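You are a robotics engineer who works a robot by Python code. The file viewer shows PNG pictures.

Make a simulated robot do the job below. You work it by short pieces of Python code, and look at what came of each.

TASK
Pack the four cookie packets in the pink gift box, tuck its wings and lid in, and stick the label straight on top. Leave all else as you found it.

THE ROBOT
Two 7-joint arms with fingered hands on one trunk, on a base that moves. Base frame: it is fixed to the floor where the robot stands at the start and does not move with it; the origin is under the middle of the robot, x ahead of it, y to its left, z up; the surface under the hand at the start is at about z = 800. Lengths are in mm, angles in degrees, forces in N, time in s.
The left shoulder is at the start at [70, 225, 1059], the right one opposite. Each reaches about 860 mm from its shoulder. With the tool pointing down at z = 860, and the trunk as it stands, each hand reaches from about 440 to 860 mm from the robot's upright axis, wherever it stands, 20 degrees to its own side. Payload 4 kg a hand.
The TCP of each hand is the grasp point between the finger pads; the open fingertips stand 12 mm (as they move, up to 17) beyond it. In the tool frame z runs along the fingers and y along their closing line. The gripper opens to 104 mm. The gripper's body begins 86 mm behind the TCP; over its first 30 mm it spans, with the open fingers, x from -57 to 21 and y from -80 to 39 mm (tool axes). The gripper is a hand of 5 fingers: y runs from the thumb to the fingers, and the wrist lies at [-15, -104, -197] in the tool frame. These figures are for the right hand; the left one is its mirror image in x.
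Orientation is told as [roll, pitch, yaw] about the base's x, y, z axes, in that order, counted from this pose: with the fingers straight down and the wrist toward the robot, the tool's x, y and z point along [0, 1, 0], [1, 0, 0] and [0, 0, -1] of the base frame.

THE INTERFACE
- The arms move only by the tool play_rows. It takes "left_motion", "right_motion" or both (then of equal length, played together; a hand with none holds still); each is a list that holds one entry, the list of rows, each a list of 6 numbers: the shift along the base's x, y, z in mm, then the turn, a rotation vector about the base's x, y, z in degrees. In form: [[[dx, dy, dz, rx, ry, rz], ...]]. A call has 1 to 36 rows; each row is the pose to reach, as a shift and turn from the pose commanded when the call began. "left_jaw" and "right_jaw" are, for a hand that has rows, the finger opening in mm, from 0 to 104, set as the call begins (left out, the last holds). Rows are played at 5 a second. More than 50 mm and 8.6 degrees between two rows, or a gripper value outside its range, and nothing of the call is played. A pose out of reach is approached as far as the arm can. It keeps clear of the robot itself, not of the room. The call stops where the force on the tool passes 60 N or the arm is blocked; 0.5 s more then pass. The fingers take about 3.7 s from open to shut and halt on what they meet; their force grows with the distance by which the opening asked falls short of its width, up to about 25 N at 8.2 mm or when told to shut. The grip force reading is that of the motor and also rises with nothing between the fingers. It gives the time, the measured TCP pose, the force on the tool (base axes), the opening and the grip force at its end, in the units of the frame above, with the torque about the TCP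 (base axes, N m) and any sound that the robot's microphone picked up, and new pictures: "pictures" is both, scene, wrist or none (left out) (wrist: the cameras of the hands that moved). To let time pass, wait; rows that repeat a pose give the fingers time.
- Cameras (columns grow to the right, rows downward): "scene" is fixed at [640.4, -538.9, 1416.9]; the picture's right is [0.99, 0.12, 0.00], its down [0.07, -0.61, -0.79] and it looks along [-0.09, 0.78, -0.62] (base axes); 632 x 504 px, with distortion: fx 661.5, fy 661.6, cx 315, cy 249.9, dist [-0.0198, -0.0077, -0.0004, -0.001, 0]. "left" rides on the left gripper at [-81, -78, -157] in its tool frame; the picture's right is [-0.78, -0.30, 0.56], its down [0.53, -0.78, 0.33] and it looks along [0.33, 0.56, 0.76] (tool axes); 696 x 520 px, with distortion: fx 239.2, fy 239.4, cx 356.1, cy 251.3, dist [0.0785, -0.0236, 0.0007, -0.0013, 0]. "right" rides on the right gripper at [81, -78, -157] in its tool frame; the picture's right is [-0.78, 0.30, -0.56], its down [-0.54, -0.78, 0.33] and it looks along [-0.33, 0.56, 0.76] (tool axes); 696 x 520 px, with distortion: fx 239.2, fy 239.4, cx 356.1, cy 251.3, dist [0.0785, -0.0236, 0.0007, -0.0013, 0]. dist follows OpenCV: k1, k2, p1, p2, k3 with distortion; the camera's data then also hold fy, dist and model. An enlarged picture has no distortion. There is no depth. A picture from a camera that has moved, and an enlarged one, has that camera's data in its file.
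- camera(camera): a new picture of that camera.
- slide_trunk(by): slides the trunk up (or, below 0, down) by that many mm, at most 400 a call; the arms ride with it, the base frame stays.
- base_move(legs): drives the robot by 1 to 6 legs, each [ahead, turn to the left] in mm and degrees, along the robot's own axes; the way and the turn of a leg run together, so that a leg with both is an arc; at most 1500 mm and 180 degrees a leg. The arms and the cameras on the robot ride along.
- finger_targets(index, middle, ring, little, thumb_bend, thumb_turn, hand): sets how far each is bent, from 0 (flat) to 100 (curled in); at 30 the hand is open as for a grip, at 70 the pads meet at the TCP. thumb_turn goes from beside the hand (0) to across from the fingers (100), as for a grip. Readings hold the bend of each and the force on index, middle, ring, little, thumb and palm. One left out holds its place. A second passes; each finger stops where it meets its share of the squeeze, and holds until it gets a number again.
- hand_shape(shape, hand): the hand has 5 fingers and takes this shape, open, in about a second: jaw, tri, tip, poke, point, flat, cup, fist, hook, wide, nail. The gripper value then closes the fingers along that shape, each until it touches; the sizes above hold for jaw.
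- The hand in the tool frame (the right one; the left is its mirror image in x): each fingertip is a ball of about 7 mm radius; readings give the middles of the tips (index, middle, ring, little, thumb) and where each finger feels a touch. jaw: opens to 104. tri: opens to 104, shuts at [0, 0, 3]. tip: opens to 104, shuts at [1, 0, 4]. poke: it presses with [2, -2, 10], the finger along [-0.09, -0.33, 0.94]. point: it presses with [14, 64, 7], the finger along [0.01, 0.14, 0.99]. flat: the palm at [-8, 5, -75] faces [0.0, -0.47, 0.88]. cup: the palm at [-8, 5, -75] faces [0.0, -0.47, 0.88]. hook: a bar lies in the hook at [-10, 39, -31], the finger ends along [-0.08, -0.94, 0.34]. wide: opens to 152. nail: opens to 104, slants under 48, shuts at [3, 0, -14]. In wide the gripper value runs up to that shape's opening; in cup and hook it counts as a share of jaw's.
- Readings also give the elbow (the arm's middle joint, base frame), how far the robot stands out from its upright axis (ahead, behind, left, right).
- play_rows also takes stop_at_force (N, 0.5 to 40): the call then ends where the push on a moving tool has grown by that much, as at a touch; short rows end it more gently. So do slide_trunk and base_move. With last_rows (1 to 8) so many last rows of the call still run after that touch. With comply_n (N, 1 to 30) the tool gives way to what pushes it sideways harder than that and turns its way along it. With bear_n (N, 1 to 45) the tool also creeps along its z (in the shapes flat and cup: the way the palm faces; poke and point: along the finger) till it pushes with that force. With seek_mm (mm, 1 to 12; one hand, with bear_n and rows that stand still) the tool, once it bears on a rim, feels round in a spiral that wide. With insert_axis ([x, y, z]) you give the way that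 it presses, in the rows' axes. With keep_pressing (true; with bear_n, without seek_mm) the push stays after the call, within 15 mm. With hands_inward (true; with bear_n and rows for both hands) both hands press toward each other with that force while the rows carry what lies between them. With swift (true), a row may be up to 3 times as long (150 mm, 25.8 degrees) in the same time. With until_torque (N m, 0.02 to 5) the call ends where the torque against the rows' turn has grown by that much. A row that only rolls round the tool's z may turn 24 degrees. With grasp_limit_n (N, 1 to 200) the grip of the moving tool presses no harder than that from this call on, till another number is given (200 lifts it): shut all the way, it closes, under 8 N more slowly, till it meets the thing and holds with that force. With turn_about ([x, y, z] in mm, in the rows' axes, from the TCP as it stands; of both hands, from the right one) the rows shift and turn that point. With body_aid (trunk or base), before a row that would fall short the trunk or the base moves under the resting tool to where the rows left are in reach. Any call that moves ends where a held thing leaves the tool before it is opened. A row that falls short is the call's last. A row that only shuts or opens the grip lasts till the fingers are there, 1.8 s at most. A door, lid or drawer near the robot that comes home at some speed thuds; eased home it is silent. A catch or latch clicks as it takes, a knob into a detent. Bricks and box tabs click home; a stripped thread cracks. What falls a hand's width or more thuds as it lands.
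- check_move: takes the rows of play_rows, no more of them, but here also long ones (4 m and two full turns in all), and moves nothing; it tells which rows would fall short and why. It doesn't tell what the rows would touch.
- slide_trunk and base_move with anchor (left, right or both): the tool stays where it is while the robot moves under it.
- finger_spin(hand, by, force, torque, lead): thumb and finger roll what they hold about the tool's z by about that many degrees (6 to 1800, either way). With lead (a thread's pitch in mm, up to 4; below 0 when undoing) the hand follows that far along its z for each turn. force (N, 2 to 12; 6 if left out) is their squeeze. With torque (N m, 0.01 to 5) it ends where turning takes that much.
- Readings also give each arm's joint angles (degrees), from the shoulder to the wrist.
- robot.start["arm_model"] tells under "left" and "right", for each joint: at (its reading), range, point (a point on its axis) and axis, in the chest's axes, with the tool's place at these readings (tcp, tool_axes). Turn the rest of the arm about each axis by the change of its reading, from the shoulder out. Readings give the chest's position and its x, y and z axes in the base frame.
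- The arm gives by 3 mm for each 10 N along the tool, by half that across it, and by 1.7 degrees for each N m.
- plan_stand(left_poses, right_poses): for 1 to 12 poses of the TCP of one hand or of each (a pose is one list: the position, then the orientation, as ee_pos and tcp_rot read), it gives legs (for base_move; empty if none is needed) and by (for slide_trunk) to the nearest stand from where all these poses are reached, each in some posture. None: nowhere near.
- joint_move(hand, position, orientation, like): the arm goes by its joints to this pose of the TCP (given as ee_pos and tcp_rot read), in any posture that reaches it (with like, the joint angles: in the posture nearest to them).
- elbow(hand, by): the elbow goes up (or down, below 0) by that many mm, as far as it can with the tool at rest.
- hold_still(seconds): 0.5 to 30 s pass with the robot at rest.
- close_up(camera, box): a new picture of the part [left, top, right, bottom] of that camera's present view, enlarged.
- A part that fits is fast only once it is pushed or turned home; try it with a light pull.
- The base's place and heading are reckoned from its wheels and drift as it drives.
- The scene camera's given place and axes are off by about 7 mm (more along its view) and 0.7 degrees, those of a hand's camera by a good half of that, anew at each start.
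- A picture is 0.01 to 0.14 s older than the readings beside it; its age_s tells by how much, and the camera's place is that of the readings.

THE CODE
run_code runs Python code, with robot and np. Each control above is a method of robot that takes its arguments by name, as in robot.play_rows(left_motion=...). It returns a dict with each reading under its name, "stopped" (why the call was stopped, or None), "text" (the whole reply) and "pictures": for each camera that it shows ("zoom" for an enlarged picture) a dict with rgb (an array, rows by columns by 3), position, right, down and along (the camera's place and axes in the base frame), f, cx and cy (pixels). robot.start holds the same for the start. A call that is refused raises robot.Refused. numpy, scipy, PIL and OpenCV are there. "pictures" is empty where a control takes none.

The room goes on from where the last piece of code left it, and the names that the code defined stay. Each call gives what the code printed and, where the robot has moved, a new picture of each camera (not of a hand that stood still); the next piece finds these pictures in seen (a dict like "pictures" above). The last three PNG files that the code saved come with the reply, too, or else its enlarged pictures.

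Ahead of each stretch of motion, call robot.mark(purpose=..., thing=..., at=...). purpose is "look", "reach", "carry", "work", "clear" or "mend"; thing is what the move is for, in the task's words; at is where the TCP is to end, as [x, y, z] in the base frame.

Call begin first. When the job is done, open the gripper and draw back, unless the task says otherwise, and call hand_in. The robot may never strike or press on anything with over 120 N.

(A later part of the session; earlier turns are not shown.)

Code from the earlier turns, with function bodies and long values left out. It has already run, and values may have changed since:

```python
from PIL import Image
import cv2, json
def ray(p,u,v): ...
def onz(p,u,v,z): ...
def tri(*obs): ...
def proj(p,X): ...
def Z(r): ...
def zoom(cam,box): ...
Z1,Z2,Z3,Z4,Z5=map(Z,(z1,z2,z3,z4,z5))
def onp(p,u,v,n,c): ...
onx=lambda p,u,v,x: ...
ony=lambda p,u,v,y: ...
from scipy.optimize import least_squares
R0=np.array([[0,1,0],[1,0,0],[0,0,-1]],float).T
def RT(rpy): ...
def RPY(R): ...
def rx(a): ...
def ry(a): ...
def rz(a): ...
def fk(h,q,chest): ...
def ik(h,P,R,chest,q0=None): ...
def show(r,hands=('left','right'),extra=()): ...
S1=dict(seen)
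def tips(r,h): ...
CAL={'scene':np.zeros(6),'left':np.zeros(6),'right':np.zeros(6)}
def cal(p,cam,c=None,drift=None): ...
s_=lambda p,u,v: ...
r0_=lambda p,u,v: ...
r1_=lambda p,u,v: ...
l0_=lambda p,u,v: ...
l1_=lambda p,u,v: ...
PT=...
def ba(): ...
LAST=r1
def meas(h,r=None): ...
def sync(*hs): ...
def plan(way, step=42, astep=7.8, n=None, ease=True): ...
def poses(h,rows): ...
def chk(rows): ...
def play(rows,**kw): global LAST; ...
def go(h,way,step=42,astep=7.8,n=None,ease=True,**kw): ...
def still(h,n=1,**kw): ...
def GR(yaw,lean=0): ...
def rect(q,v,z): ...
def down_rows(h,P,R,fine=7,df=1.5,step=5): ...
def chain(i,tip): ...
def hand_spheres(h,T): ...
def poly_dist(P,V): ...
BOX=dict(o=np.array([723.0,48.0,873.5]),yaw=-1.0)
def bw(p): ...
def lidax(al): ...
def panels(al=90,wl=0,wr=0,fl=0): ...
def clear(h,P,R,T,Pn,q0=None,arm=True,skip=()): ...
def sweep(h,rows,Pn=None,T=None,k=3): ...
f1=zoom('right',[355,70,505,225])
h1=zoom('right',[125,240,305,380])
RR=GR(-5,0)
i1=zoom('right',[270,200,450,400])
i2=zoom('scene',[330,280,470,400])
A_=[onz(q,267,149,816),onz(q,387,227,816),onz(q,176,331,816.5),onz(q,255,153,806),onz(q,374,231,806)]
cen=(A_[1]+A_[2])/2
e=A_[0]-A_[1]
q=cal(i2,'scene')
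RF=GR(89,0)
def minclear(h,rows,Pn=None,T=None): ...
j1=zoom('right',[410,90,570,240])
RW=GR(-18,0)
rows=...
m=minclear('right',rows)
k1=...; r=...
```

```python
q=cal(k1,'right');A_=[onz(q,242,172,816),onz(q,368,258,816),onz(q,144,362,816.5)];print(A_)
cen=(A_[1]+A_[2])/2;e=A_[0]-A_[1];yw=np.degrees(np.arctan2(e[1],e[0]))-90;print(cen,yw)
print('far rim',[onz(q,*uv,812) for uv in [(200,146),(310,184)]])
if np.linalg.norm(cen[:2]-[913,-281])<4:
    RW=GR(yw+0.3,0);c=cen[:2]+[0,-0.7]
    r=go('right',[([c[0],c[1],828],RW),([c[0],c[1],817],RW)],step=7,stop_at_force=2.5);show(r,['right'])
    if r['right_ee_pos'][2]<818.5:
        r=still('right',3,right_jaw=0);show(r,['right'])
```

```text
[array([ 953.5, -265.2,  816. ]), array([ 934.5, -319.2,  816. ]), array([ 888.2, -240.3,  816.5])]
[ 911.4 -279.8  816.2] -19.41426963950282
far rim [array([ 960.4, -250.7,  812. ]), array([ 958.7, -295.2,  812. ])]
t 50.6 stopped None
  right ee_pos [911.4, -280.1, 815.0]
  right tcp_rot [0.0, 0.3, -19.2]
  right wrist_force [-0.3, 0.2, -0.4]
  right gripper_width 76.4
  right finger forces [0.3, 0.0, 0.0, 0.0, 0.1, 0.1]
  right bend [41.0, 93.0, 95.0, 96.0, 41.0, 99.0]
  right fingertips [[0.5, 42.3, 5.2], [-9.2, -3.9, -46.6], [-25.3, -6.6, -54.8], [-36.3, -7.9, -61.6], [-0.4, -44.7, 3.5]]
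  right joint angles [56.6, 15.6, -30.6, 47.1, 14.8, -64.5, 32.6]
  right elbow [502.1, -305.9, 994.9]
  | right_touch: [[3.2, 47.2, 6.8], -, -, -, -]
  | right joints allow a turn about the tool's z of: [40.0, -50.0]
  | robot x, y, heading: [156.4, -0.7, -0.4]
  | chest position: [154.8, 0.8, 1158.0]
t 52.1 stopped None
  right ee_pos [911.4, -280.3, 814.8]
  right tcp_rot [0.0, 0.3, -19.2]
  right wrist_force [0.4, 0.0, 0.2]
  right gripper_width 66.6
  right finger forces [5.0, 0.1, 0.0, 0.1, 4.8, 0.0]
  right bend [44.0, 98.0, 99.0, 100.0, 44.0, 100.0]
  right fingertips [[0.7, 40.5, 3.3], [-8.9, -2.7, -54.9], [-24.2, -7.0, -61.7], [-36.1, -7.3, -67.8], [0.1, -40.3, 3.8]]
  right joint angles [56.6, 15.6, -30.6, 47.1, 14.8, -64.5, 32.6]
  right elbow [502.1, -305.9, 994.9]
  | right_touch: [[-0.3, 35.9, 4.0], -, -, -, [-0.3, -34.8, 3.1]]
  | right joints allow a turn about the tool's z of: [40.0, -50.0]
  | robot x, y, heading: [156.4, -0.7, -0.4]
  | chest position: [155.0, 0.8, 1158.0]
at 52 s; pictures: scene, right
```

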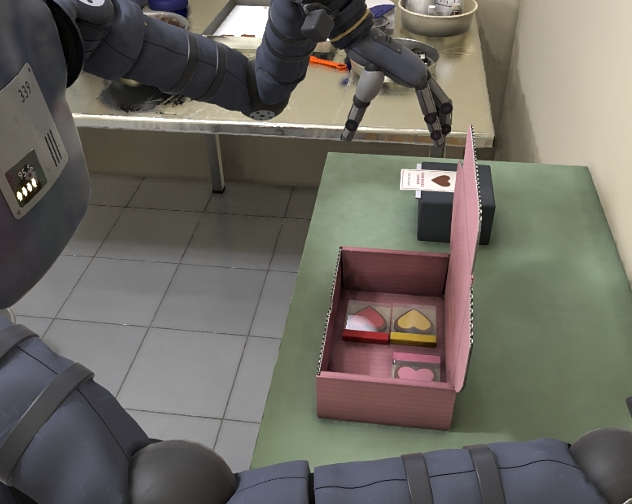

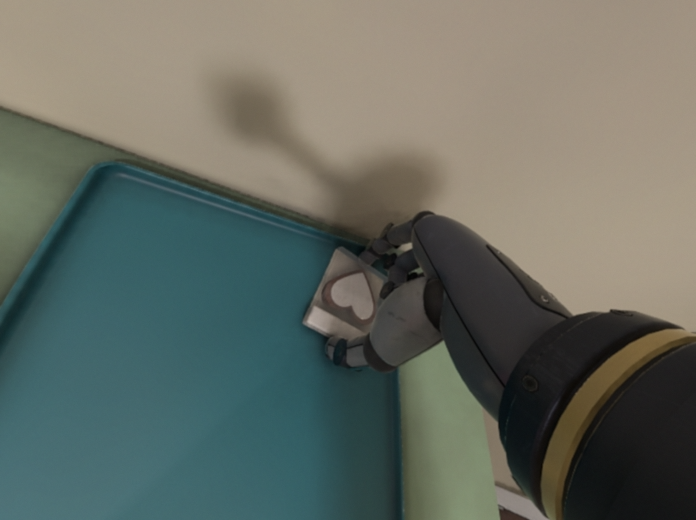

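```python
rows=plan({'right':[([908,-280,838],RW),([872,-277,866],GR(-2,0)),([785,-258,892],GR(24,0)),([676,-192,910],GR(52,0)),([632,-92,912],GR(73,0)),([623,-10,900],GR(86,0)),([622,2,862],RF),([622,1.5,821],RF)]},step=42,astep=8)
m=minclear('right',rows)
if m>3:
    robot.mark(purpose='carry',thing='white cookie packet',at=[622,1.5,814])
    r=play(rows);show(r,['right'])
    if not r['stopped']:
        r=play({'right':np.array([[0,0,-z,0,0,0] for z in (3,5.2,6.8)])},stop_at_force=2.5);show(r,['right'])
        if r['right_ee_pos'][2]<816.5:
            robot.mark(purpose='clear',thing='white cookie packet',at=[622,2,865])
            r=still('right',2,right_jaw=73);show(r,['right'])
```

```text
[('Ri', (5.1, 'thumbP', [622.0, 2.0, 821.0])), ('table', (7.5, 'thumbD', [622.0, 2.0, 821.0])), ('Ro', (13.1, 'thumbP', [622.0, 2.0, 821.0])), ('wall', (18.7, 'indexP', [909.0, -280.0, 836.0]))]
t 56.8 stopped None
  right ee_pos [621.3, 1.6, 820.2]
  right tcp_rot [0.2, 0.2, 88.9]
  right wrist_force [0.2, 0.5, 0.4]
  right gripper_width 65.9
  right finger forces [5.0, 0.0, 0.0, 0.0, 4.9, 0.1]
  right bend [44.0, 100.0, 100.0, 100.0, 44.0, 100.0]
  right fingertips [[0.7, 40.5, 3.3], [-9.5, -3.8, -57.5], [-25.1, -4.9, -64.8], [-36.7, -6.4, -69.2], [0.1, -40.3, 3.8]]
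  right joint angles [39.0, 19.0, -45.7, 98.0, 64.6, -81.7, -36.3]
  right elbow [434.6, -318.2, 920.4]
  | right_touch: [[0.0, 35.5, 3.7], -, -, -, [-0.3, -36.0, 3.4]]
  | right joints allow a turn about the tool's z of: [120.0, -150.0]
  | robot x, y, heading: [156.4, -0.7, -0.4]
  | chest position: [155.0, 0.8, 1158.0]
t 57.8 stopped None
  right ee_pos [621.1, 2.8, 815.1]
  right tcp_rot [0.2, 0.3, 88.8]
  right wrist_force [0.5, 0.0, 1.0]
  right gripper_width 66.3
  right finger forces [6.3, 0.1, 0.0, 0.0, 5.0, 0.0]
  right bend [44.0, 100.0, 100.0, 100.0, 44.0, 100.0]
  right fingertips [[0.7, 40.5, 3.3], [-9.5, -3.8, -57.5], [-25.1, -4.9, -64.8], [-36.7, -6.4, -69.2], [0.1, -40.3, 3.8]]
  right joint angles [38.5, 19.0, -45.8, 97.4, 64.4, -80.9, -37.0]
  right elbow [432.9, -317.4, 919.0]
  | right_touch: [[1.5, 38.1, 5.2], -, -, -, [0.3, -35.1, 2.8]]
  | right joints allow a turn about the tool's z of: [120.0, -150.0]
  | robot x, y, heading: [156.4, -0.7, -0.4]
  | chest position: [154.9, 0.8, 1158.0]
t 58.8 stopped None
  right ee_pos [621.0, 2.6, 814.8]
  right tcp_rot [0.2, 0.3, 88.8]
  right wrist_force [-0.3, 0.2, 0.3]
  right gripper_width 71.8
  right finger forces [0.4, 0.1, 0.0, 0.1, 0.1, 0.0]
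  right bend [41.0, 100.0, 100.0, 100.0, 42.0, 100.0]
  right fingertips [[0.3, 45.6, 4.3], [-9.5, -3.8, -57.5], [-25.1, -4.9, -64.8], [-36.7, -6.4, -69.2], [0.0, -44.1, 3.0]]
  right joint angles [38.5, 19.0, -45.8, 97.4, 64.4, -80.9, -37.0]
  right elbow [435.1, -317.2, 918.6]
  | right_touch: [[3.4, 49.0, 11.0], -, -, -, -]
  | right joints allow a turn about the tool's z of: [120.0, -150.0]
  | robot x, y, heading: [156.4, -0.7, -0.4]
  | chest position: [154.9, 0.8, 1158.0]
at 59 s; pictures: scene, right
```

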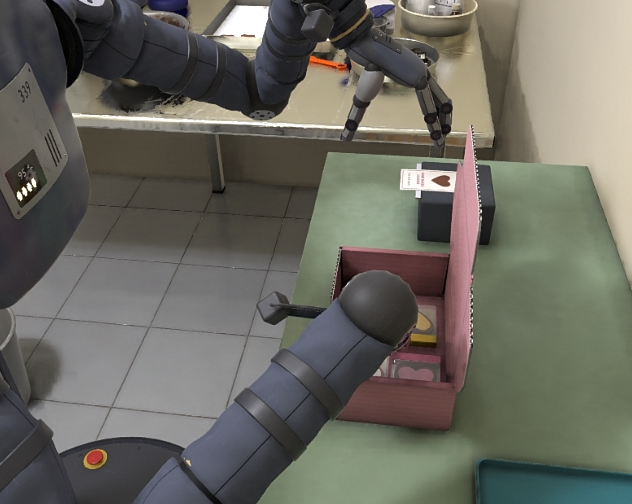

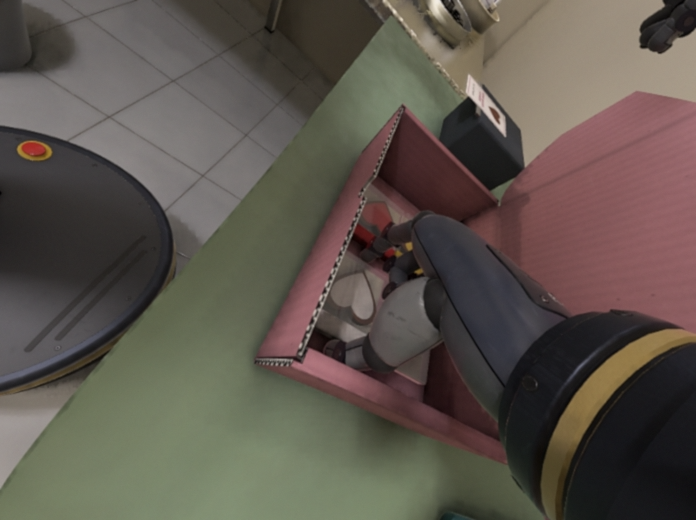

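```python
PT['FLt'].append(r1_(f1,157,70));PT['FRt'].append(r1_(h1,329,301));PT['FRb'].append(r1_(h1,81,270))
PT['Lr']+= [r1_(f1,479,329),r1_(j1,409,302)];PT['Ll']+=[r1_(f1,485,242),r1_(j1,403,210)]
PT['Lnr']=[s_(Z2,107,204),r1_(f1,398,108),r1_(j1,249,137)];PT['Lnl']=[s_(Z2,114,110),r1_(f1,415,34),r1_(j1,259,55)]
PT['bar']=[s_(Z2,180,241),r1_(f1,413,209),r1_(j1,294,218)]
C,DR,XP=ba();CAL.update(C)
with np.printoptions(precision=2): print(C,DR)
for k,v in XP.items(): print(k,v)
def overlay(p,cam,Pn,name,pts=None,sc=1):
    q=cal(p,cam);im=np.ascontiguousarray(p['rgb']).copy()
    if sc!=1: im=cv2.resize(im,None,fx=sc,fy=sc,interpolation=cv2.INTER_CUBIC)
    for k,V in Pn.items():
        V=np.vstack([np.linspace(a,b,8) for a,b in zip(V,np.roll(V,-1,0))]);ok=(V-q['position'])@q['along']>0.4*np.linalg.norm(V-q['position'],axis=1)
        uv=(proj(q,V)+.5)*sc-.5
        for i in range(len(V)-1):
            if ok[i] and ok[i+1]: cv2.line(im,tuple(np.round(uv[i]*16).astype(int)),tuple(np.round(uv[i+1]*16).astype(int)),(0,255,255) if k in('lid','flap') else (255,255,0),1,cv2.LINE_AA,4)
    if pts is not None:
        for uv in proj(q,pts): cv2.circle(im,tuple(np.round(uv*sc).astype(int)),3,(255,0,0),-1)
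    Image.fromarray(im).save(name)
overlay(S1['left'],'left',panels(),'o1.png',sc=2);overlay(Z1,'scene',panels(),'o2.png',sc=2);overlay(S1['right'],'right',panels(),'o3.png',sc=2)
```

```text
rms 0.8185844950611945 4.763595530064338
{'scene': array([-2.24, -4.46, -6.43, -0.02, -0.62,  0.64]), 'left': array([-3.09, -0.08, -3.46,  0.04,  0.22,  0.49]), 'right': array([ 0.75, -1.87, -6.9 , -0.02, -0.21,  0.12])} [ 0.12 -1.09  0.06]
FRt [573.2 -65.6 873.1]
FRb [574.  -65.3 802.9]
BRt [722.4 -69.5 874.9]
BRb [722.7 -70.3 806.8]
FLt [577.2 167.5 873. ]
BLt [725.2 164.8 873.5]
LWt [725.9 213.8 989. ]
LWl [726.8 215.1 935.6]
LWc [ 726.7  153.5 1009.7]
RWt [ 720.  -117.1  988.9]
RWl [ 720.2 -117.8  936.8]
RWc [ 721.7  -55.8 1010.3]
Yc [ 757.9 -127.6  806.2]
Yh [ 785.8 -139.5  813.5]
Ph [ 807.5 -292.5  813.3]
Rh [ 905.9 -175.2  806.4]
Wh [ 938.7 -289.3  812. ]
Dc [795.5 285.4 872.1]
Lr [744.8 313.6 876.2]
Ll [744.9 373.7 876.4]
Ybag [ 814.1 -130.6  814. ]
Yc2 [ 814.9 -129.8  805.4]
Yhead [ 811.4 -198.9  815.4]
Pc [ 778.1 -292.9  803.9]
Wbag [ 957.  -265.4  813.2]
Lnr [655.3 315.2 874.4]
Lnl [656.4 375.4 874.6]
bar [679.8 295.6 874. ]
at 59 s; pictures: o1.png, o2.png, o3.png
```

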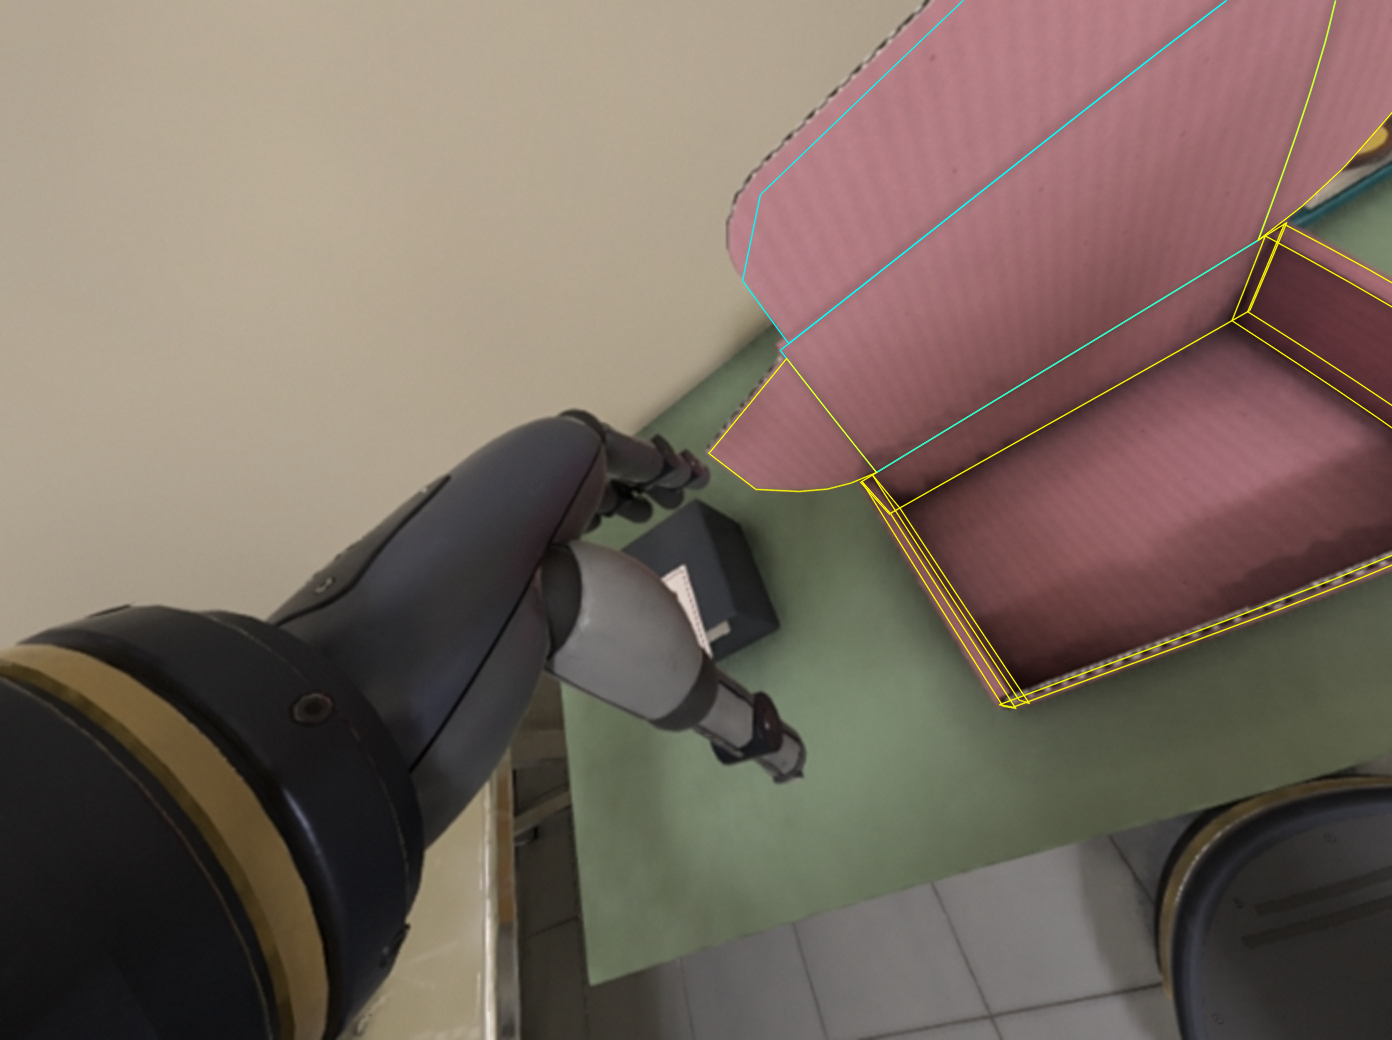

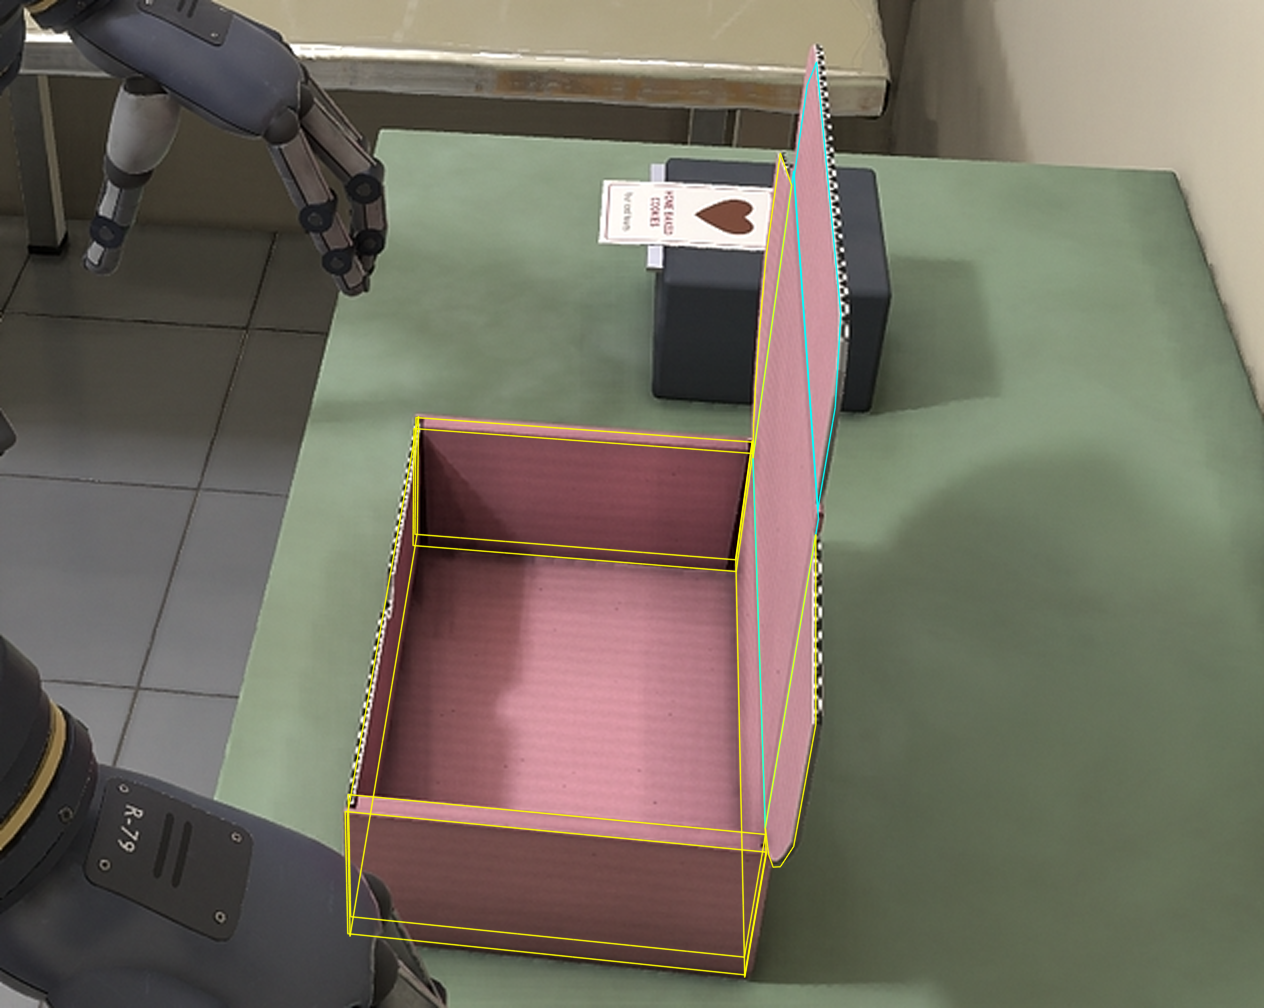

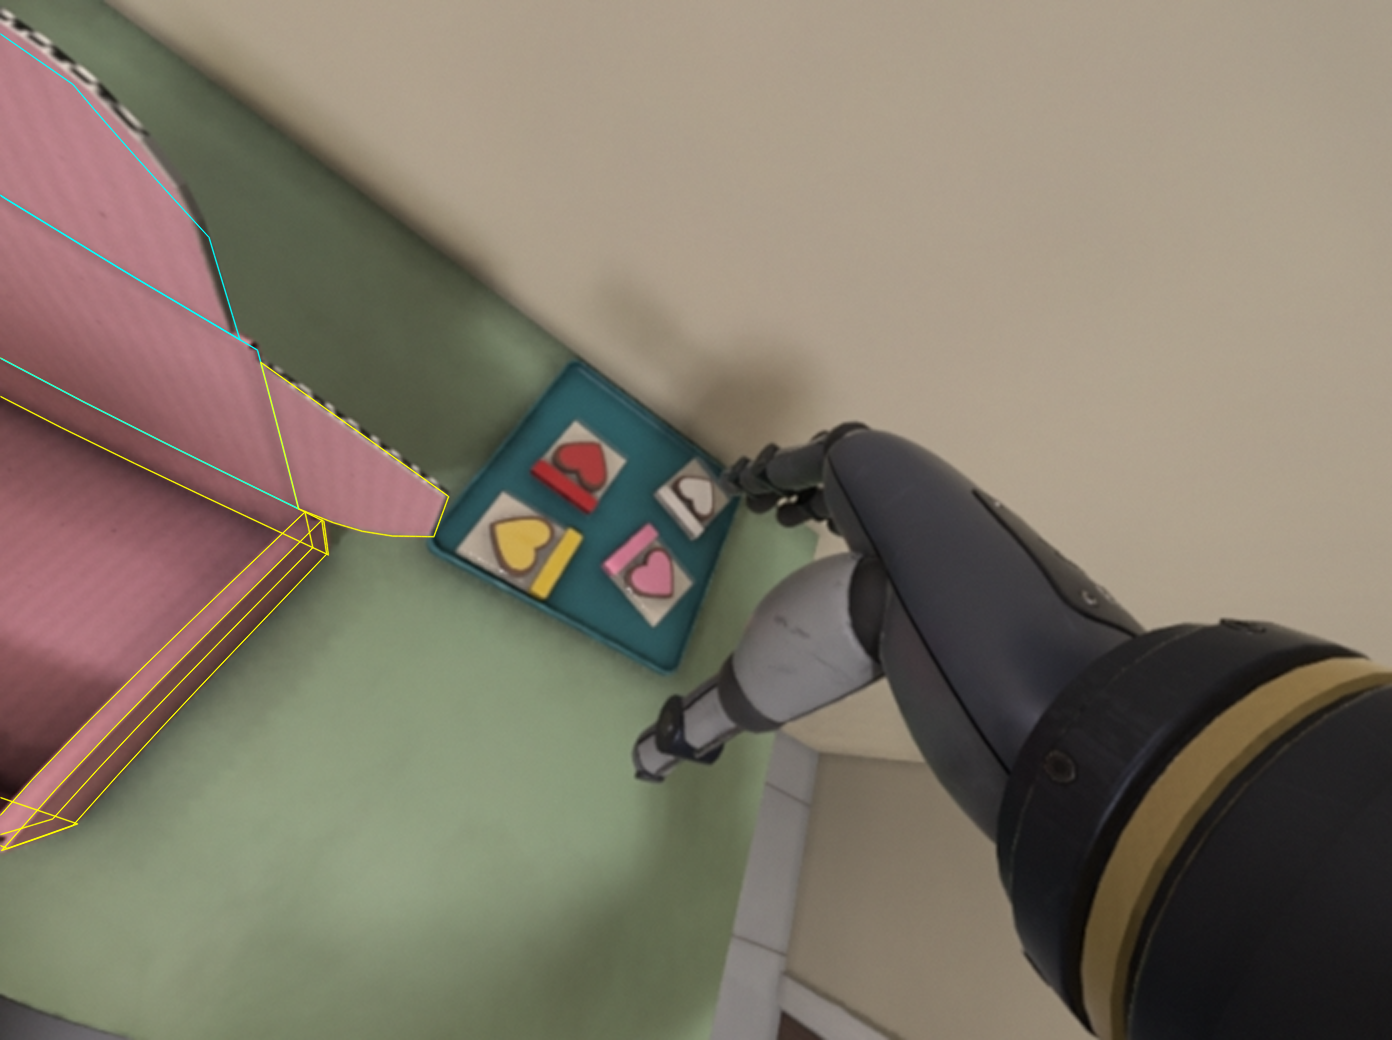

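```python
BOX['o']=np.array([724.5,48.5,873.0]);LL,FL=144.5,64
robot.mark(purpose='reach',thing='left wing of the gift box',at=[738,255,925])
r=robot.hand_shape(shape='point',hand='left');LAST=r;show(r,['left'])
def HR(yaw,pitch=0,lean=0): return rz(yaw)@ry(pitch)@rx(-lean)@R0
def tipto(h,X,R,i=0,T=None):
    t=np.array((LAST[h+'_fingertips'] if T is None else T)[i]);return (np.array(X,float)-R@t,R)
def wingpt(s,th,r=44,u=85,al=90,off=8.5):
    a,nn=lidax(al);Y=np.array([0,s,0.]);t=np.radians(th);e=Y*np.cos(t)+nn*np.sin(t);o=Y*np.sin(t)-nn*np.cos(t)
    return bw(104.5*Y+u*a+r*e+off*o)
ch=np.array(LAST['chest position']);q=None
for th,yw in [(-15,-85),(0,-85),(30,-78),(60,-68),(90,-58),(120,-47),(140,-40)]:
    P,R=tipto('left',wingpt(1,th),HR(yw,-30))
    o,q=clear('left',P,R,LAST['left_fingertips'],panels(wl=max(th,0)),q,skip=[('wingL','indexD')])
    print(th,P,q,np.linalg.norm(fk('left',q,ch)[0]-P).round(1),fk('left',q,ch)[2][3],[(a,float(b[0]),b[1]) for a,b in sorted(o.items(),key=lambda x:x[1][0])[:3]])
```

```text
t 60.4 stopped None
  left ee_pos [640.2, 223.8, 1013.3]
  left tcp_rot [0.0, 0.0, 0.0]
  left wrist_force [-0.3, 0.3, 0.2]
  left gripper_width 0.0
  left finger forces [0.1, 0.0, 0.0, 0.1, 0.0, 0.1]
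  left bend [27.0, 96.0, 98.0, 95.0, 100.0, 59.0]
  left fingertips [[-13.7, 64.9, -0.8], [9.3, -8.2, -51.7], [24.9, -8.4, -58.3], [38.0, -10.4, -60.3], [-17.8, 33.0, -27.1]]
  left joint angles [45.1, 37.0, -21.4, 128.3, 42.0, -115.0, 41.6]
  left elbow [429.4, 419.7, 981.1]
  | right_touch: [[2.6, 48.3, 10.7], -, -, -, -]
  | robot x, y, heading: [156.4, -0.7, -0.4]
  | chest position: [154.8, 0.8, 1158.0]
-15 [755.4 249.7 924.9] [  48.2   21.8    5.    56.8   81.6 -107.   -77.8] 0.0 [465.8 350.  969.2] [('wingL', 7.7, 'indexM'), ('lid', 36.5, 'indexD'), ('flap', 63.9, 'indexM')]
0 [744.4 253.6 924.9] [  46.    22.3    6.    60.3   82.5 -107.8  -76.3] 0.0 [457.3 353.1 960.8] [('wingL', -2.6, 'indexM'), ('lid', 36.5, 'indexD'), ('flap', 64.8, 'indexM')]
30 [714.2 253.  924.9] [  35.6   21.9   11.6   77.3   82.8 -104.5  -66.8] 0.0 [417.9 352.5 921.7] [('wingL', 2.5, 'indexM'), ('lid', 36.5, 'indexD'), ('table', 64.7, 'forearm')]
60 [684.8 239.8 924.9] [ 25.1  18.8  16.9  94.9  79.2 -99.1 -56.5] 0.0 [373.8 337.7 885.1] [('wingL', 5.5, 'indexM'), ('table', 28.1, 'forearm'), ('lid', 36.5, 'indexD')]
90 [664.5 216.8 924.9] [ 17.3  14.   18.8 109.3  71.8 -93.4 -47.7] 0.0 [337.7 311.7 859.6] [('table', 2.6, 'forearm'), ('wingL', 7.9, 'indexM'), ('lid', 36.5, 'indexD')]
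120 [655.7 189.2 924.9] [ 11.7   7.6  17.2 120.7  59.4 -87.7 -39.4] 0.0 [309.3 275.4 842.4] [('table', -14.6, 'forearm'), ('wingL', 9.2, 'indexM'), ('lid', 34.1, 'indexD')]
140 [657.1 171.7 924.9] [  9.3   3.2  14.3 125.7  49.4 -84.1 -34.7] 0.0 [297.1 249.1 836.4] [('table', -20.6, 'forearm'), ('wingL', 9.5, 'indexM'), ('lid', 26.5, 'indexD')]
at 60 s; pictures: scene, left
```

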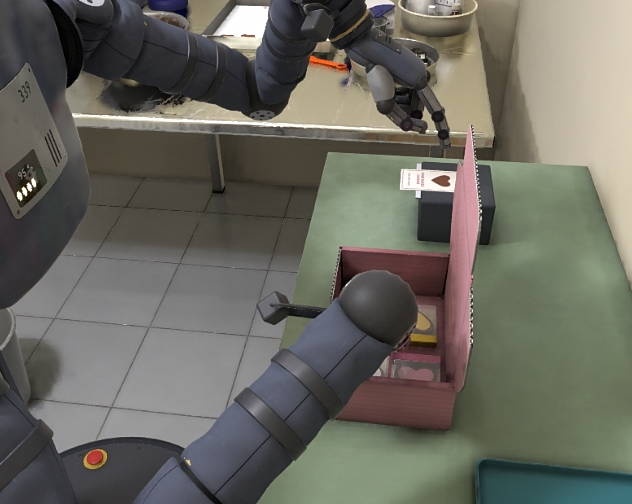

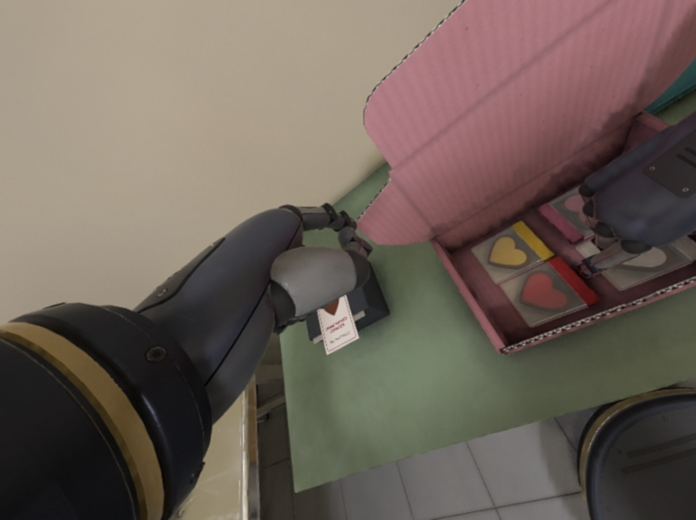

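```python
l1=zoom('left',[290,260,410,370]); l2=zoom('left',[420,200,640,370])
def clear(h,P,R,T,Pn,q0=None,arm=True,skip=()):
    S,N=hand_spheres(h,T);C_=P+S[:,:3]@R.T;rad=S[:,3];N=list(N);q=None
    if arm:
        ch=np.array(LAST['chest position']);q,e,el=ik(h,P,R,ch,LAST[h+'_joint angles'] if q0 is None else q0);w=fk(h,q,ch)[2][5]
        t=np.linspace(0,1,12)[:,None];C_=np.vstack([C_,el*(1-t)+w*t]);rad=np.r_[rad,np.linspace(55,38,12)];N+=['forearm']*12
    out={}
    for k,V in Pn.items():
        d=poly_dist(C_,V)-rad-1.3
        for j,n in enumerate(N):
            if (k,n) in skip: d[j]=1e3
        i=d.argmin();out[k]=(round(d[i],1),N[i])
    for k,lo,hi in [('table',[515,-460,765],[990,545,801]),('disp',[682,283,800],[798,406,874])]:
        d=np.linalg.norm(C_-np.clip(C_,lo,hi),axis=1)-rad;out[k]=(round(d.min(),1),N[d.argmin()])
    d=983-C_[:,0]-rad;out['wall']=(round(d.min(),1),N[d.argmin()])
    return out,q
wayL=[tipto('left',[716,238,1003],HR(-35,-10)),tipto('left',[744,228,975],HR(-68,-20)),tipto('left',wingpt(1,-12,u=80),HR(-86,-25))]
rows=plan({'left':wayL});sweep('left',rows,k=2);chk(rows)
```

```text
[ 641.4  234.3 1011.6] [('wingL', 24.4, 'indexD'), ('lid', 57.7, 'indexD')]
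[ 647.4  254.4 1007.3] [('wingL', 24.9, 'indexD'), ('lid', 67.9, 'indexD')]
[ 655.   270.9 1002. ] [('wingL', 25.9, 'indexD'), ('lid', 75.5, 'indexD')]
[664.1 282.1 996. ] [('wingL', 25.2, 'indexD'), ('lid', 78.8, 'indexD')]
[674.2 286.2 989.3] [('wingL', 20.1, 'indexD'), ('lid', 76.3, 'indexD')]
[688.4 287.6 981.3] [('wingL', 12.8, 'indexD'), ('lid', 72.1, 'indexD')]
[705.5 288.6 971.8] [('wingL', 9.0, 'indexD'), ('lid', 69.5, 'indexD')]
[722.3 289.2 961.4] [('wingL', 11.1, 'indexD'), ('lid', 68.8, 'indexD')]
[735.4 289.2 950.6] [('wingL', 13.3, 'indexD'), ('lid', 68.6, 'indexD')]
[745.3 277.2 938.9] [('wingL', 9.3, 'indexD'), ('lid', 57.5, 'indexD')]
[751.6 261.2 929.4] [('wingL', 6.6, 'indexM'), ('lid', 43.3, 'indexD')]
[754.1 253.2 924.8] [('wingL', 6.0, 'indexM'), ('lid', 36.5, 'indexD')]
12 rows: every row is in reach
left fingertips at the last pose, as now bent (base frame): [[746.0, 194.0, 953.0], [763.0, 283.0, 969.0], [778.0, 289.0, 976.0], [791.0, 290.0, 976.0], [739.0, 234.0, 963.0]]
at 60 s; pictures: scene, 090_zoom.png, 091_zoom.png
```

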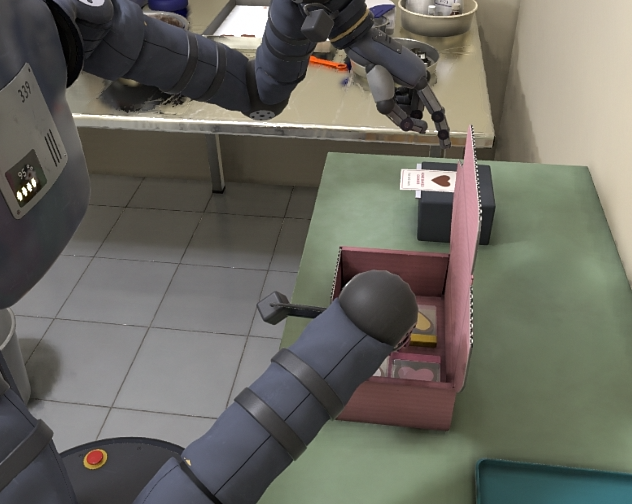

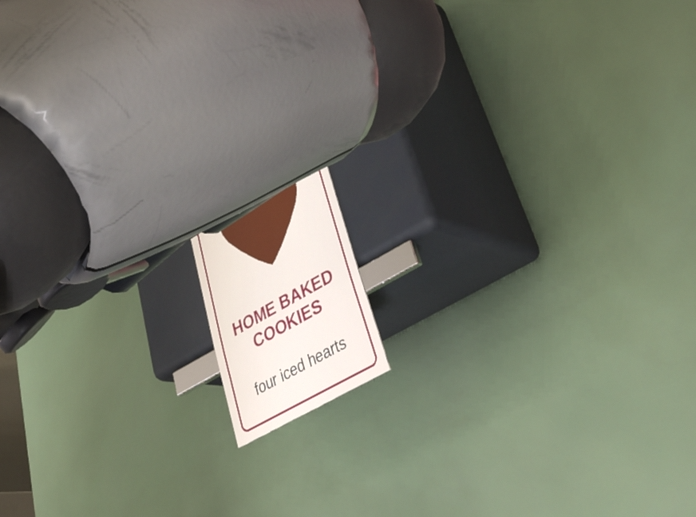

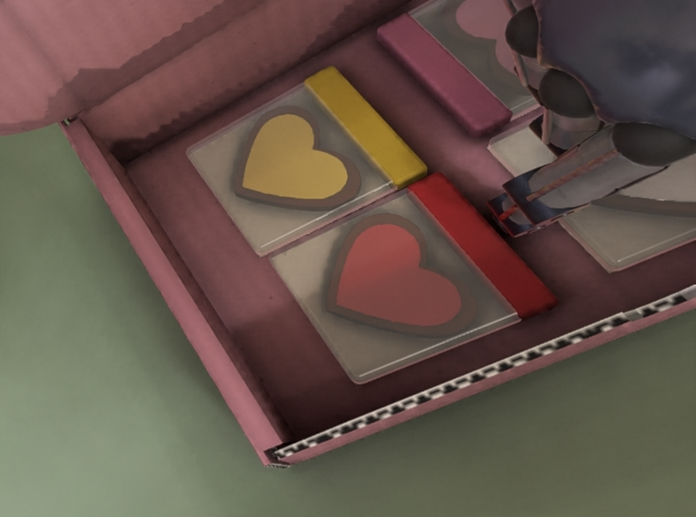

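```python
robot.mark(purpose='work',thing='gift box (hold it down)',at=[621,2.6,813.5])
r=still('right',4,bear_n=5,keep_pressing=True);show(r,['right'])
robot.mark(purpose='reach',thing='left wing of the gift box',at=[754,253,925])
r=play(rows);show(r)
```

```text
t 61.6 stopped None
  right ee_pos [622.8, 2.8, 813.5]
  right tcp_rot [0.0, 0.0, 88.7]
  right wrist_force [-1.4, -1.0, 6.3]
  right gripper_width 70.7
  right finger forces [3.0, 0.1, 0.0, 0.0, 3.2, 0.0]
  right bend [42.0, 100.0, 100.0, 100.0, 42.0, 100.0]
  right fingertips [[0.9, 43.8, 3.9], [-9.5, -3.8, -57.5], [-25.1, -4.9, -64.8], [-36.7, -6.4, -69.2], [0.6, -44.7, 3.0]]
  right joint angles [38.4, 19.0, -45.8, 97.3, 64.3, -80.5, -37.1]
  right elbow [435.1, -317.2, 918.6]
  | right_touch: [[4.6, 48.0, 11.9], -, -, -, [5.2, -50.1, 11.1]]
  | right joints allow a turn about the tool's z of: [120.0, -150.0]
  | robot x, y, heading: [156.4, -0.7, -0.4]
  | chest position: [154.2, 1.9, 1158.7]
t 64.5 stopped None
  left ee_pos [754.7, 253.1, 926.0]
  left tcp_rot [-0.1, -24.9, -86.0]
  left wrist_force [0.4, -0.5, 0.5]
  left gripper_width 95.8
  left finger forces [0.0, 0.1, 0.0, 0.0, 0.0, 0.1]
  left bend [29.0, 100.0, 100.0, 100.0, 99.0, 87.0]
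  left fingertips [[-14.0, 63.3, 0.3], [7.7, -6.9, -57.8], [25.1, -10.2, -62.5], [36.4, -9.5, -67.6], [-18.3, 31.3, -27.0]]
  left joint angles [51.0, 33.2, -18.9, 58.2, 99.3, -96.4, -76.7]
  left elbow [456.2, 401.9, 996.5]
  right ee_pos [622.5, 3.0, 813.9]
  right tcp_rot [0.0, 0.1, 88.8]
  right wrist_force [-0.1, 0.9, 2.9]
  right gripper_width 71.0
  right finger forces [0.8, 0.0, 0.1, 0.0, 4.0, 0.1]
  right bend [41.0, 94.0, 96.0, 97.0, 43.0, 100.0]
  right fingertips [[0.0, 44.9, 4.2], [-8.4, -4.3, -48.9], [-25.4, -7.6, -56.1], [-36.5, -7.8, -63.4], [0.3, -40.1, 3.7]]
  right joint angles [38.5, 18.9, -46.0, 97.4, 64.2, -80.8, -37.0]
  right elbow [430.6, -321.2, 919.6]
  | right_touch: [[1.3, 42.8, 6.2], -, -, -, [2.0, -44.1, 11.5]]
  | left joints allow a turn about the tool's z of: [40.0, -260.0]
  | robot x, y, heading: [156.3, -0.7, -0.4]
  | chest position: [154.6, 2.2, 1159.1]
at 64 s; pictures: scene, left
```

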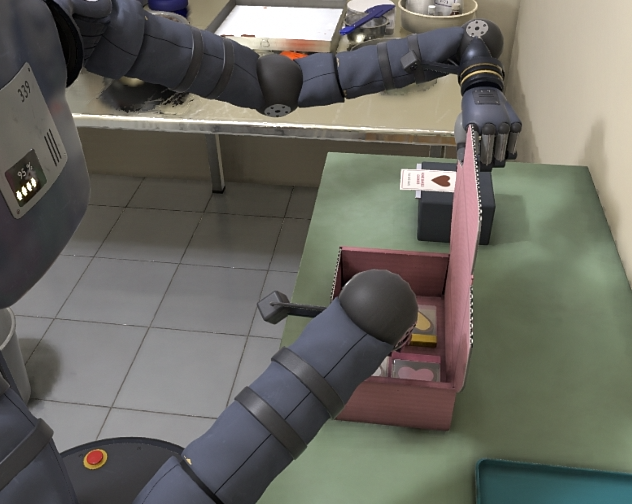

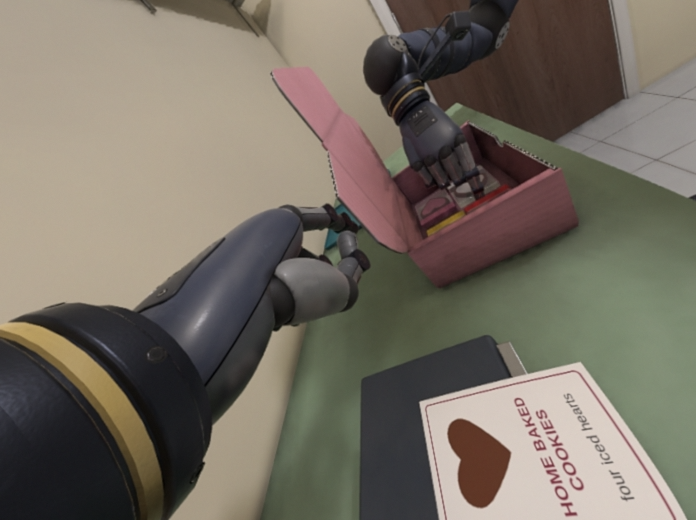

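```python
m1=zoom('left',[400,310,696,520]); m2=zoom('left',[250,50,600,310])
robot.mark(purpose='work',thing='left wing of the gift box',at=[657,172,925])
wayL=[tipto('left',wingpt(1,th,r=46,u=80),HR(yw,-25)) for th,yw in [(0,-85),(20,-81),(40,-76),(60,-70)]]
r=play(plan({'left':wayL},step=12,astep=5));show(r)
```

```text
t 66.3 stopped None
  left ee_pos [686.5, 243.4, 927.9]
  left tcp_rot [0.1, -25.0, -69.8]
  left wrist_force [0.7, 2.6, 0.2]
  left gripper_width 0.0
  left finger forces [1.9, 0.1, 0.0, 0.0, 1.8, 0.0]
  left bend [29.0, 100.0, 100.0, 100.0, 97.0, 87.0]
  left fingertips [[-12.9, 63.4, -0.8], [7.7, -6.9, -57.8], [25.1, -10.2, -62.5], [36.4, -9.5, -67.6], [-18.3, 30.2, -26.8]]
  left joint angles [26.3, 42.8, -7.6, 94.1, 98.2, -78.1, -54.5]
  left elbow [353.6, 446.3, 947.2]
  right ee_pos [622.6, 2.6, 813.7]
  right tcp_rot [0.0, -0.2, 88.7]
  right wrist_force [-0.2, -1.7, 6.2]
  right gripper_width 73.3
  right finger forces [3.6, 0.0, 0.0, 0.0, 1.9, 0.0]
  right bend [42.0, 94.0, 96.0, 97.0, 41.0, 100.0]
  right fingertips [[0.2, 43.2, 3.9], [-9.1, -3.7, -48.6], [-25.4, -7.6, -56.1], [-36.5, -7.8, -63.4], [0.0, -44.7, 3.1]]
  right joint angles [38.3, 19.1, -45.7, 97.3, 64.5, -80.4, -37.4]
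  right elbow [430.1, -320.5, 919.4]
  | left_touch: [[-20.5, 59.6, -16.7], -, -, -, [-18.8, 37.7, -20.1]]
  | right_touch: [[2.9, 46.7, 10.9], -, -, -, [3.7, -49.5, 11.2]]
  | left joints allow a turn about the tool's z of: [130.0, -200.0]
  | robot x, y, heading: [156.4, -0.7, -0.4]
  | chest position: [154.3, 2.3, 1159.2]
at 66 s; pictures: scene, left, 097_zoom.png, 098_zoom.png
```

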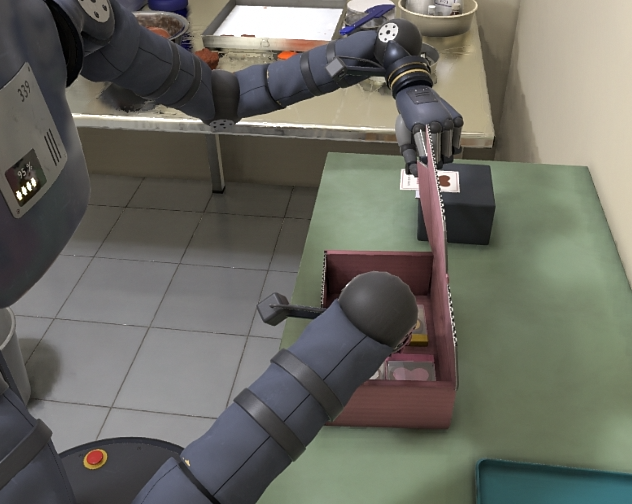

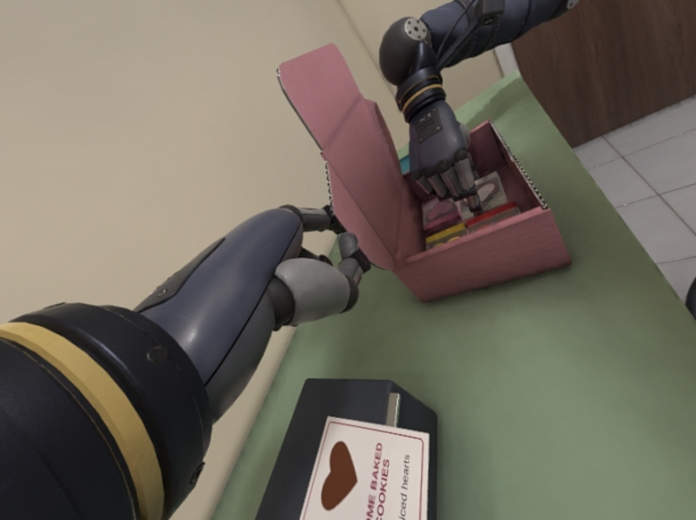

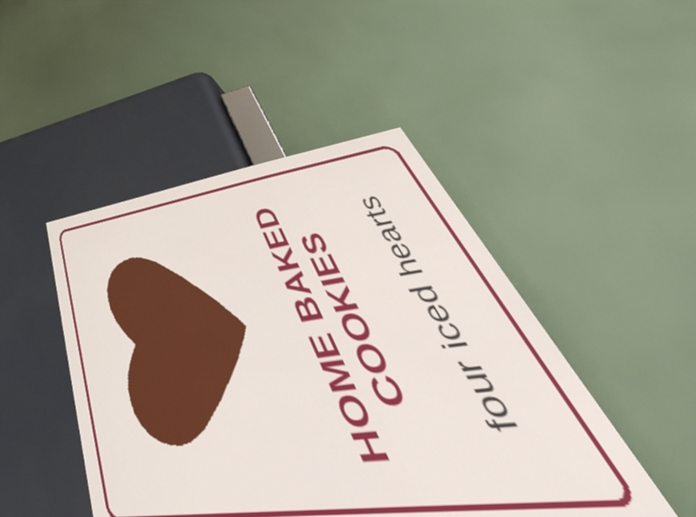

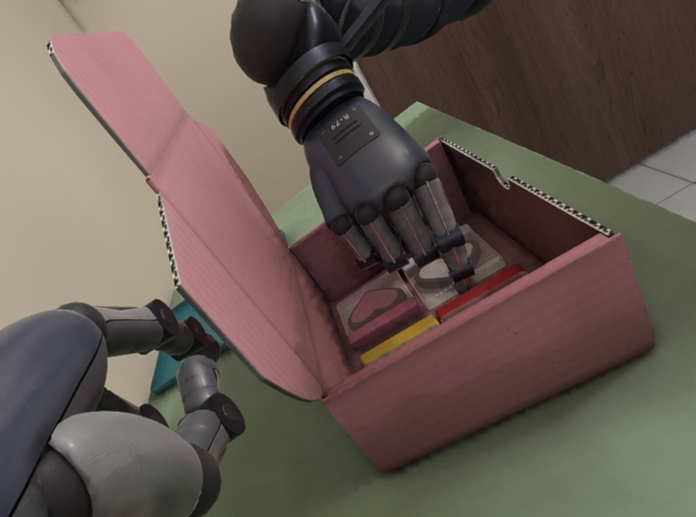

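```python
n1=zoom('left',[260,30,590,310]); n2=zoom('scene',[300,105,520,280]); n3=zoom('right',[240,0,696,400])
```

```text
at 66 s; pictures: 101_zoom.png, 102_zoom.png, 103_zoom.png
```

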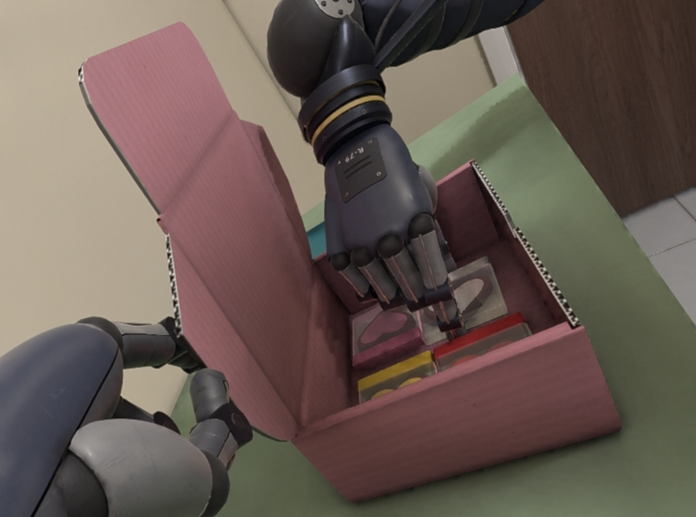

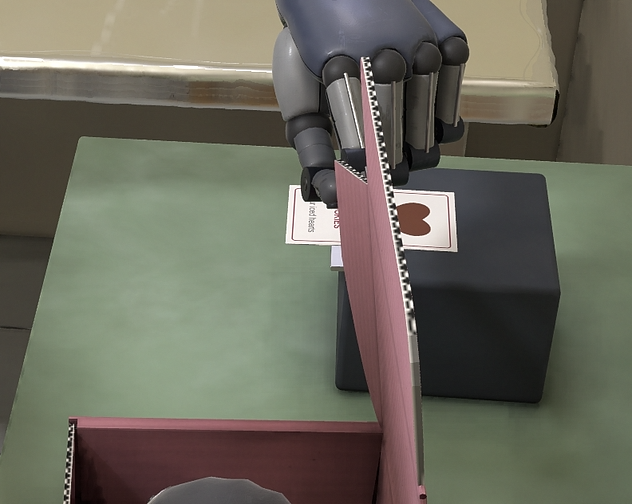

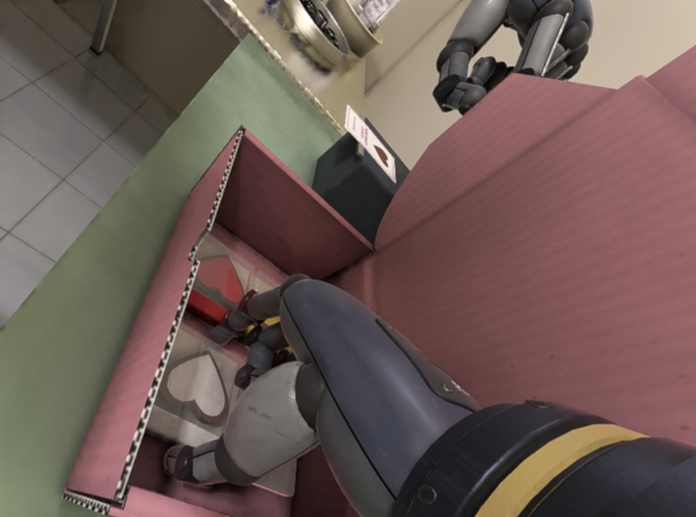

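```python
PT['Lr']+=[l1_(m1,46,223),s_(n2,457,252)];PT['Ll']+=[s_(n2,456,191)];PT['Lnr']+=[l1_(m1,401,127),l1_(l1,391,370)];PT['Lnl']+=[l1_(l1,239,447)];PT['bar']+=[l1_(m1,249,86),l1_(l1,418,262)]
PT['FLt']+=[l1_(m2,620,234)];PT['LWt']+=[l1_(m2,181,284)];PT['LWc']+=[l1_(m2,162,193)]
C,DR,XP=ba();CAL.update(C)
with np.printoptions(precision=2): print(C,DR)
print({k:XP[k] for k in ['FRt','FLt','BLt','BRt','LWt','LWc','Lr','Ll','Lnr','Lnl','bar']})
def feat(s):
    x,y,yw,al,wl,wr,fl=s;a,nn=lidax(al);Y=np.array([0,1,0.]);F={}
    for n,sg,w in [('L',1,wl),('R',-1,wr)]:
        F['F'+n+'t']=[-149,116.7*sg,0];F['B'+n+'t']=[-0.5,116.7*sg,0.5];F['F'+n+'b']=[-149,116.7*sg,-70];F['B'+n+'b']=[0,116.7*sg,-70]
        e=sg*Y*np.cos(np.radians(w))+nn*np.sin(np.radians(w));c=104.5*sg*Y
        F[n+'Wt']=c+116*a+61*e;F[n+'Wl']=c+63*a+62*e;F[n+'Wc']=c+137*a;F[n+'Lc']=c+LL*a
        f=a*np.cos(np.radians(fl))+nn*np.sin(np.radians(fl));F[n+'Ft']=78*sg*Y+LL*a+FL*f
    return {k:np.array([x,y,873.0])+rz(yw)@np.array(v,float) for k,v in F.items()}
ST=np.array([724.5,48.5,-1,90,0,0,0.])
def fit(obs,s0=None):
    global ST
    s0=ST if s0 is None else np.array(s0,float)
    def f(s):
        F=feat(s);res=[]
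        for p,c,d in obs:
            q=cal(p,c)
            for k,uv in d.items(): res+=list((proj(q,F[k])[0]-uv)/p['f']*((F[k]-q['position'])@q['along']))
        return np.r_[res,(s-s0)*0.01]
    s=least_squares(f,s0,loss='soft_l1');ST=s.x;BOX['o']=np.array([ST[0],ST[1],873.0]);BOX['yaw']=ST[2]
    print('x,y,yaw,lid,wl,wr,flap',ST,'max res',np.abs(s.fun).max().round(1))
fit([(n1,'left',{'FLt':(584,327),'FLb':(621,428),'BLb':(348,503),'LWt':(182,333),'LWc':(170,235)}),(n2,'scene',{'FLt':(69,418),'LWt':(335,161),'RLc':(422,492)}),(n3,'right',{'FLt':(242,125),'LWt':(514,73),'LWl':(428,147),'LWc':(616,88)})],[715,48,5,80,15,0,0])
```

```text
rms 0.8488454848025361 4.765076955528995
{'scene': array([-2.52, -4.04, -6.43,  0.01, -0.59,  0.65]), 'left': array([-3.39,  0.48, -2.79,  0.11,  0.24,  0.4 ]), 'right': array([ 0.73, -1.91, -6.61, -0.  , -0.25,  0.14])} [-0.04 -0.85  0.04]
{'FRt': array([573.4, -65.3, 872.7]), 'FLt': array([577.4, 168.3, 872.3]), 'BLt': array([725.6, 165.3, 873.2]), 'BRt': array([722.5, -69.2, 874.6]), 'LWt': array([726.4, 214.7, 988.4]), 'LWc': array([ 726.1,  154.1, 1009.4]), 'Lr': array([745.8, 314.9, 875.3]), 'Ll': array([746.1, 375.4, 875.6]), 'Lnr': array([655.8, 317. , 873.7]), 'Lnl': array([657.2, 378.2, 873.7]), 'bar': array([680.2, 296.8, 873.6])}
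x,y,yaw,lid,wl,wr,flap [715.9  52.4   4.3  80.4  10.6   0.    0. ] max res 2.8
at 66 s; pictures: none, as the robot has not moved
```

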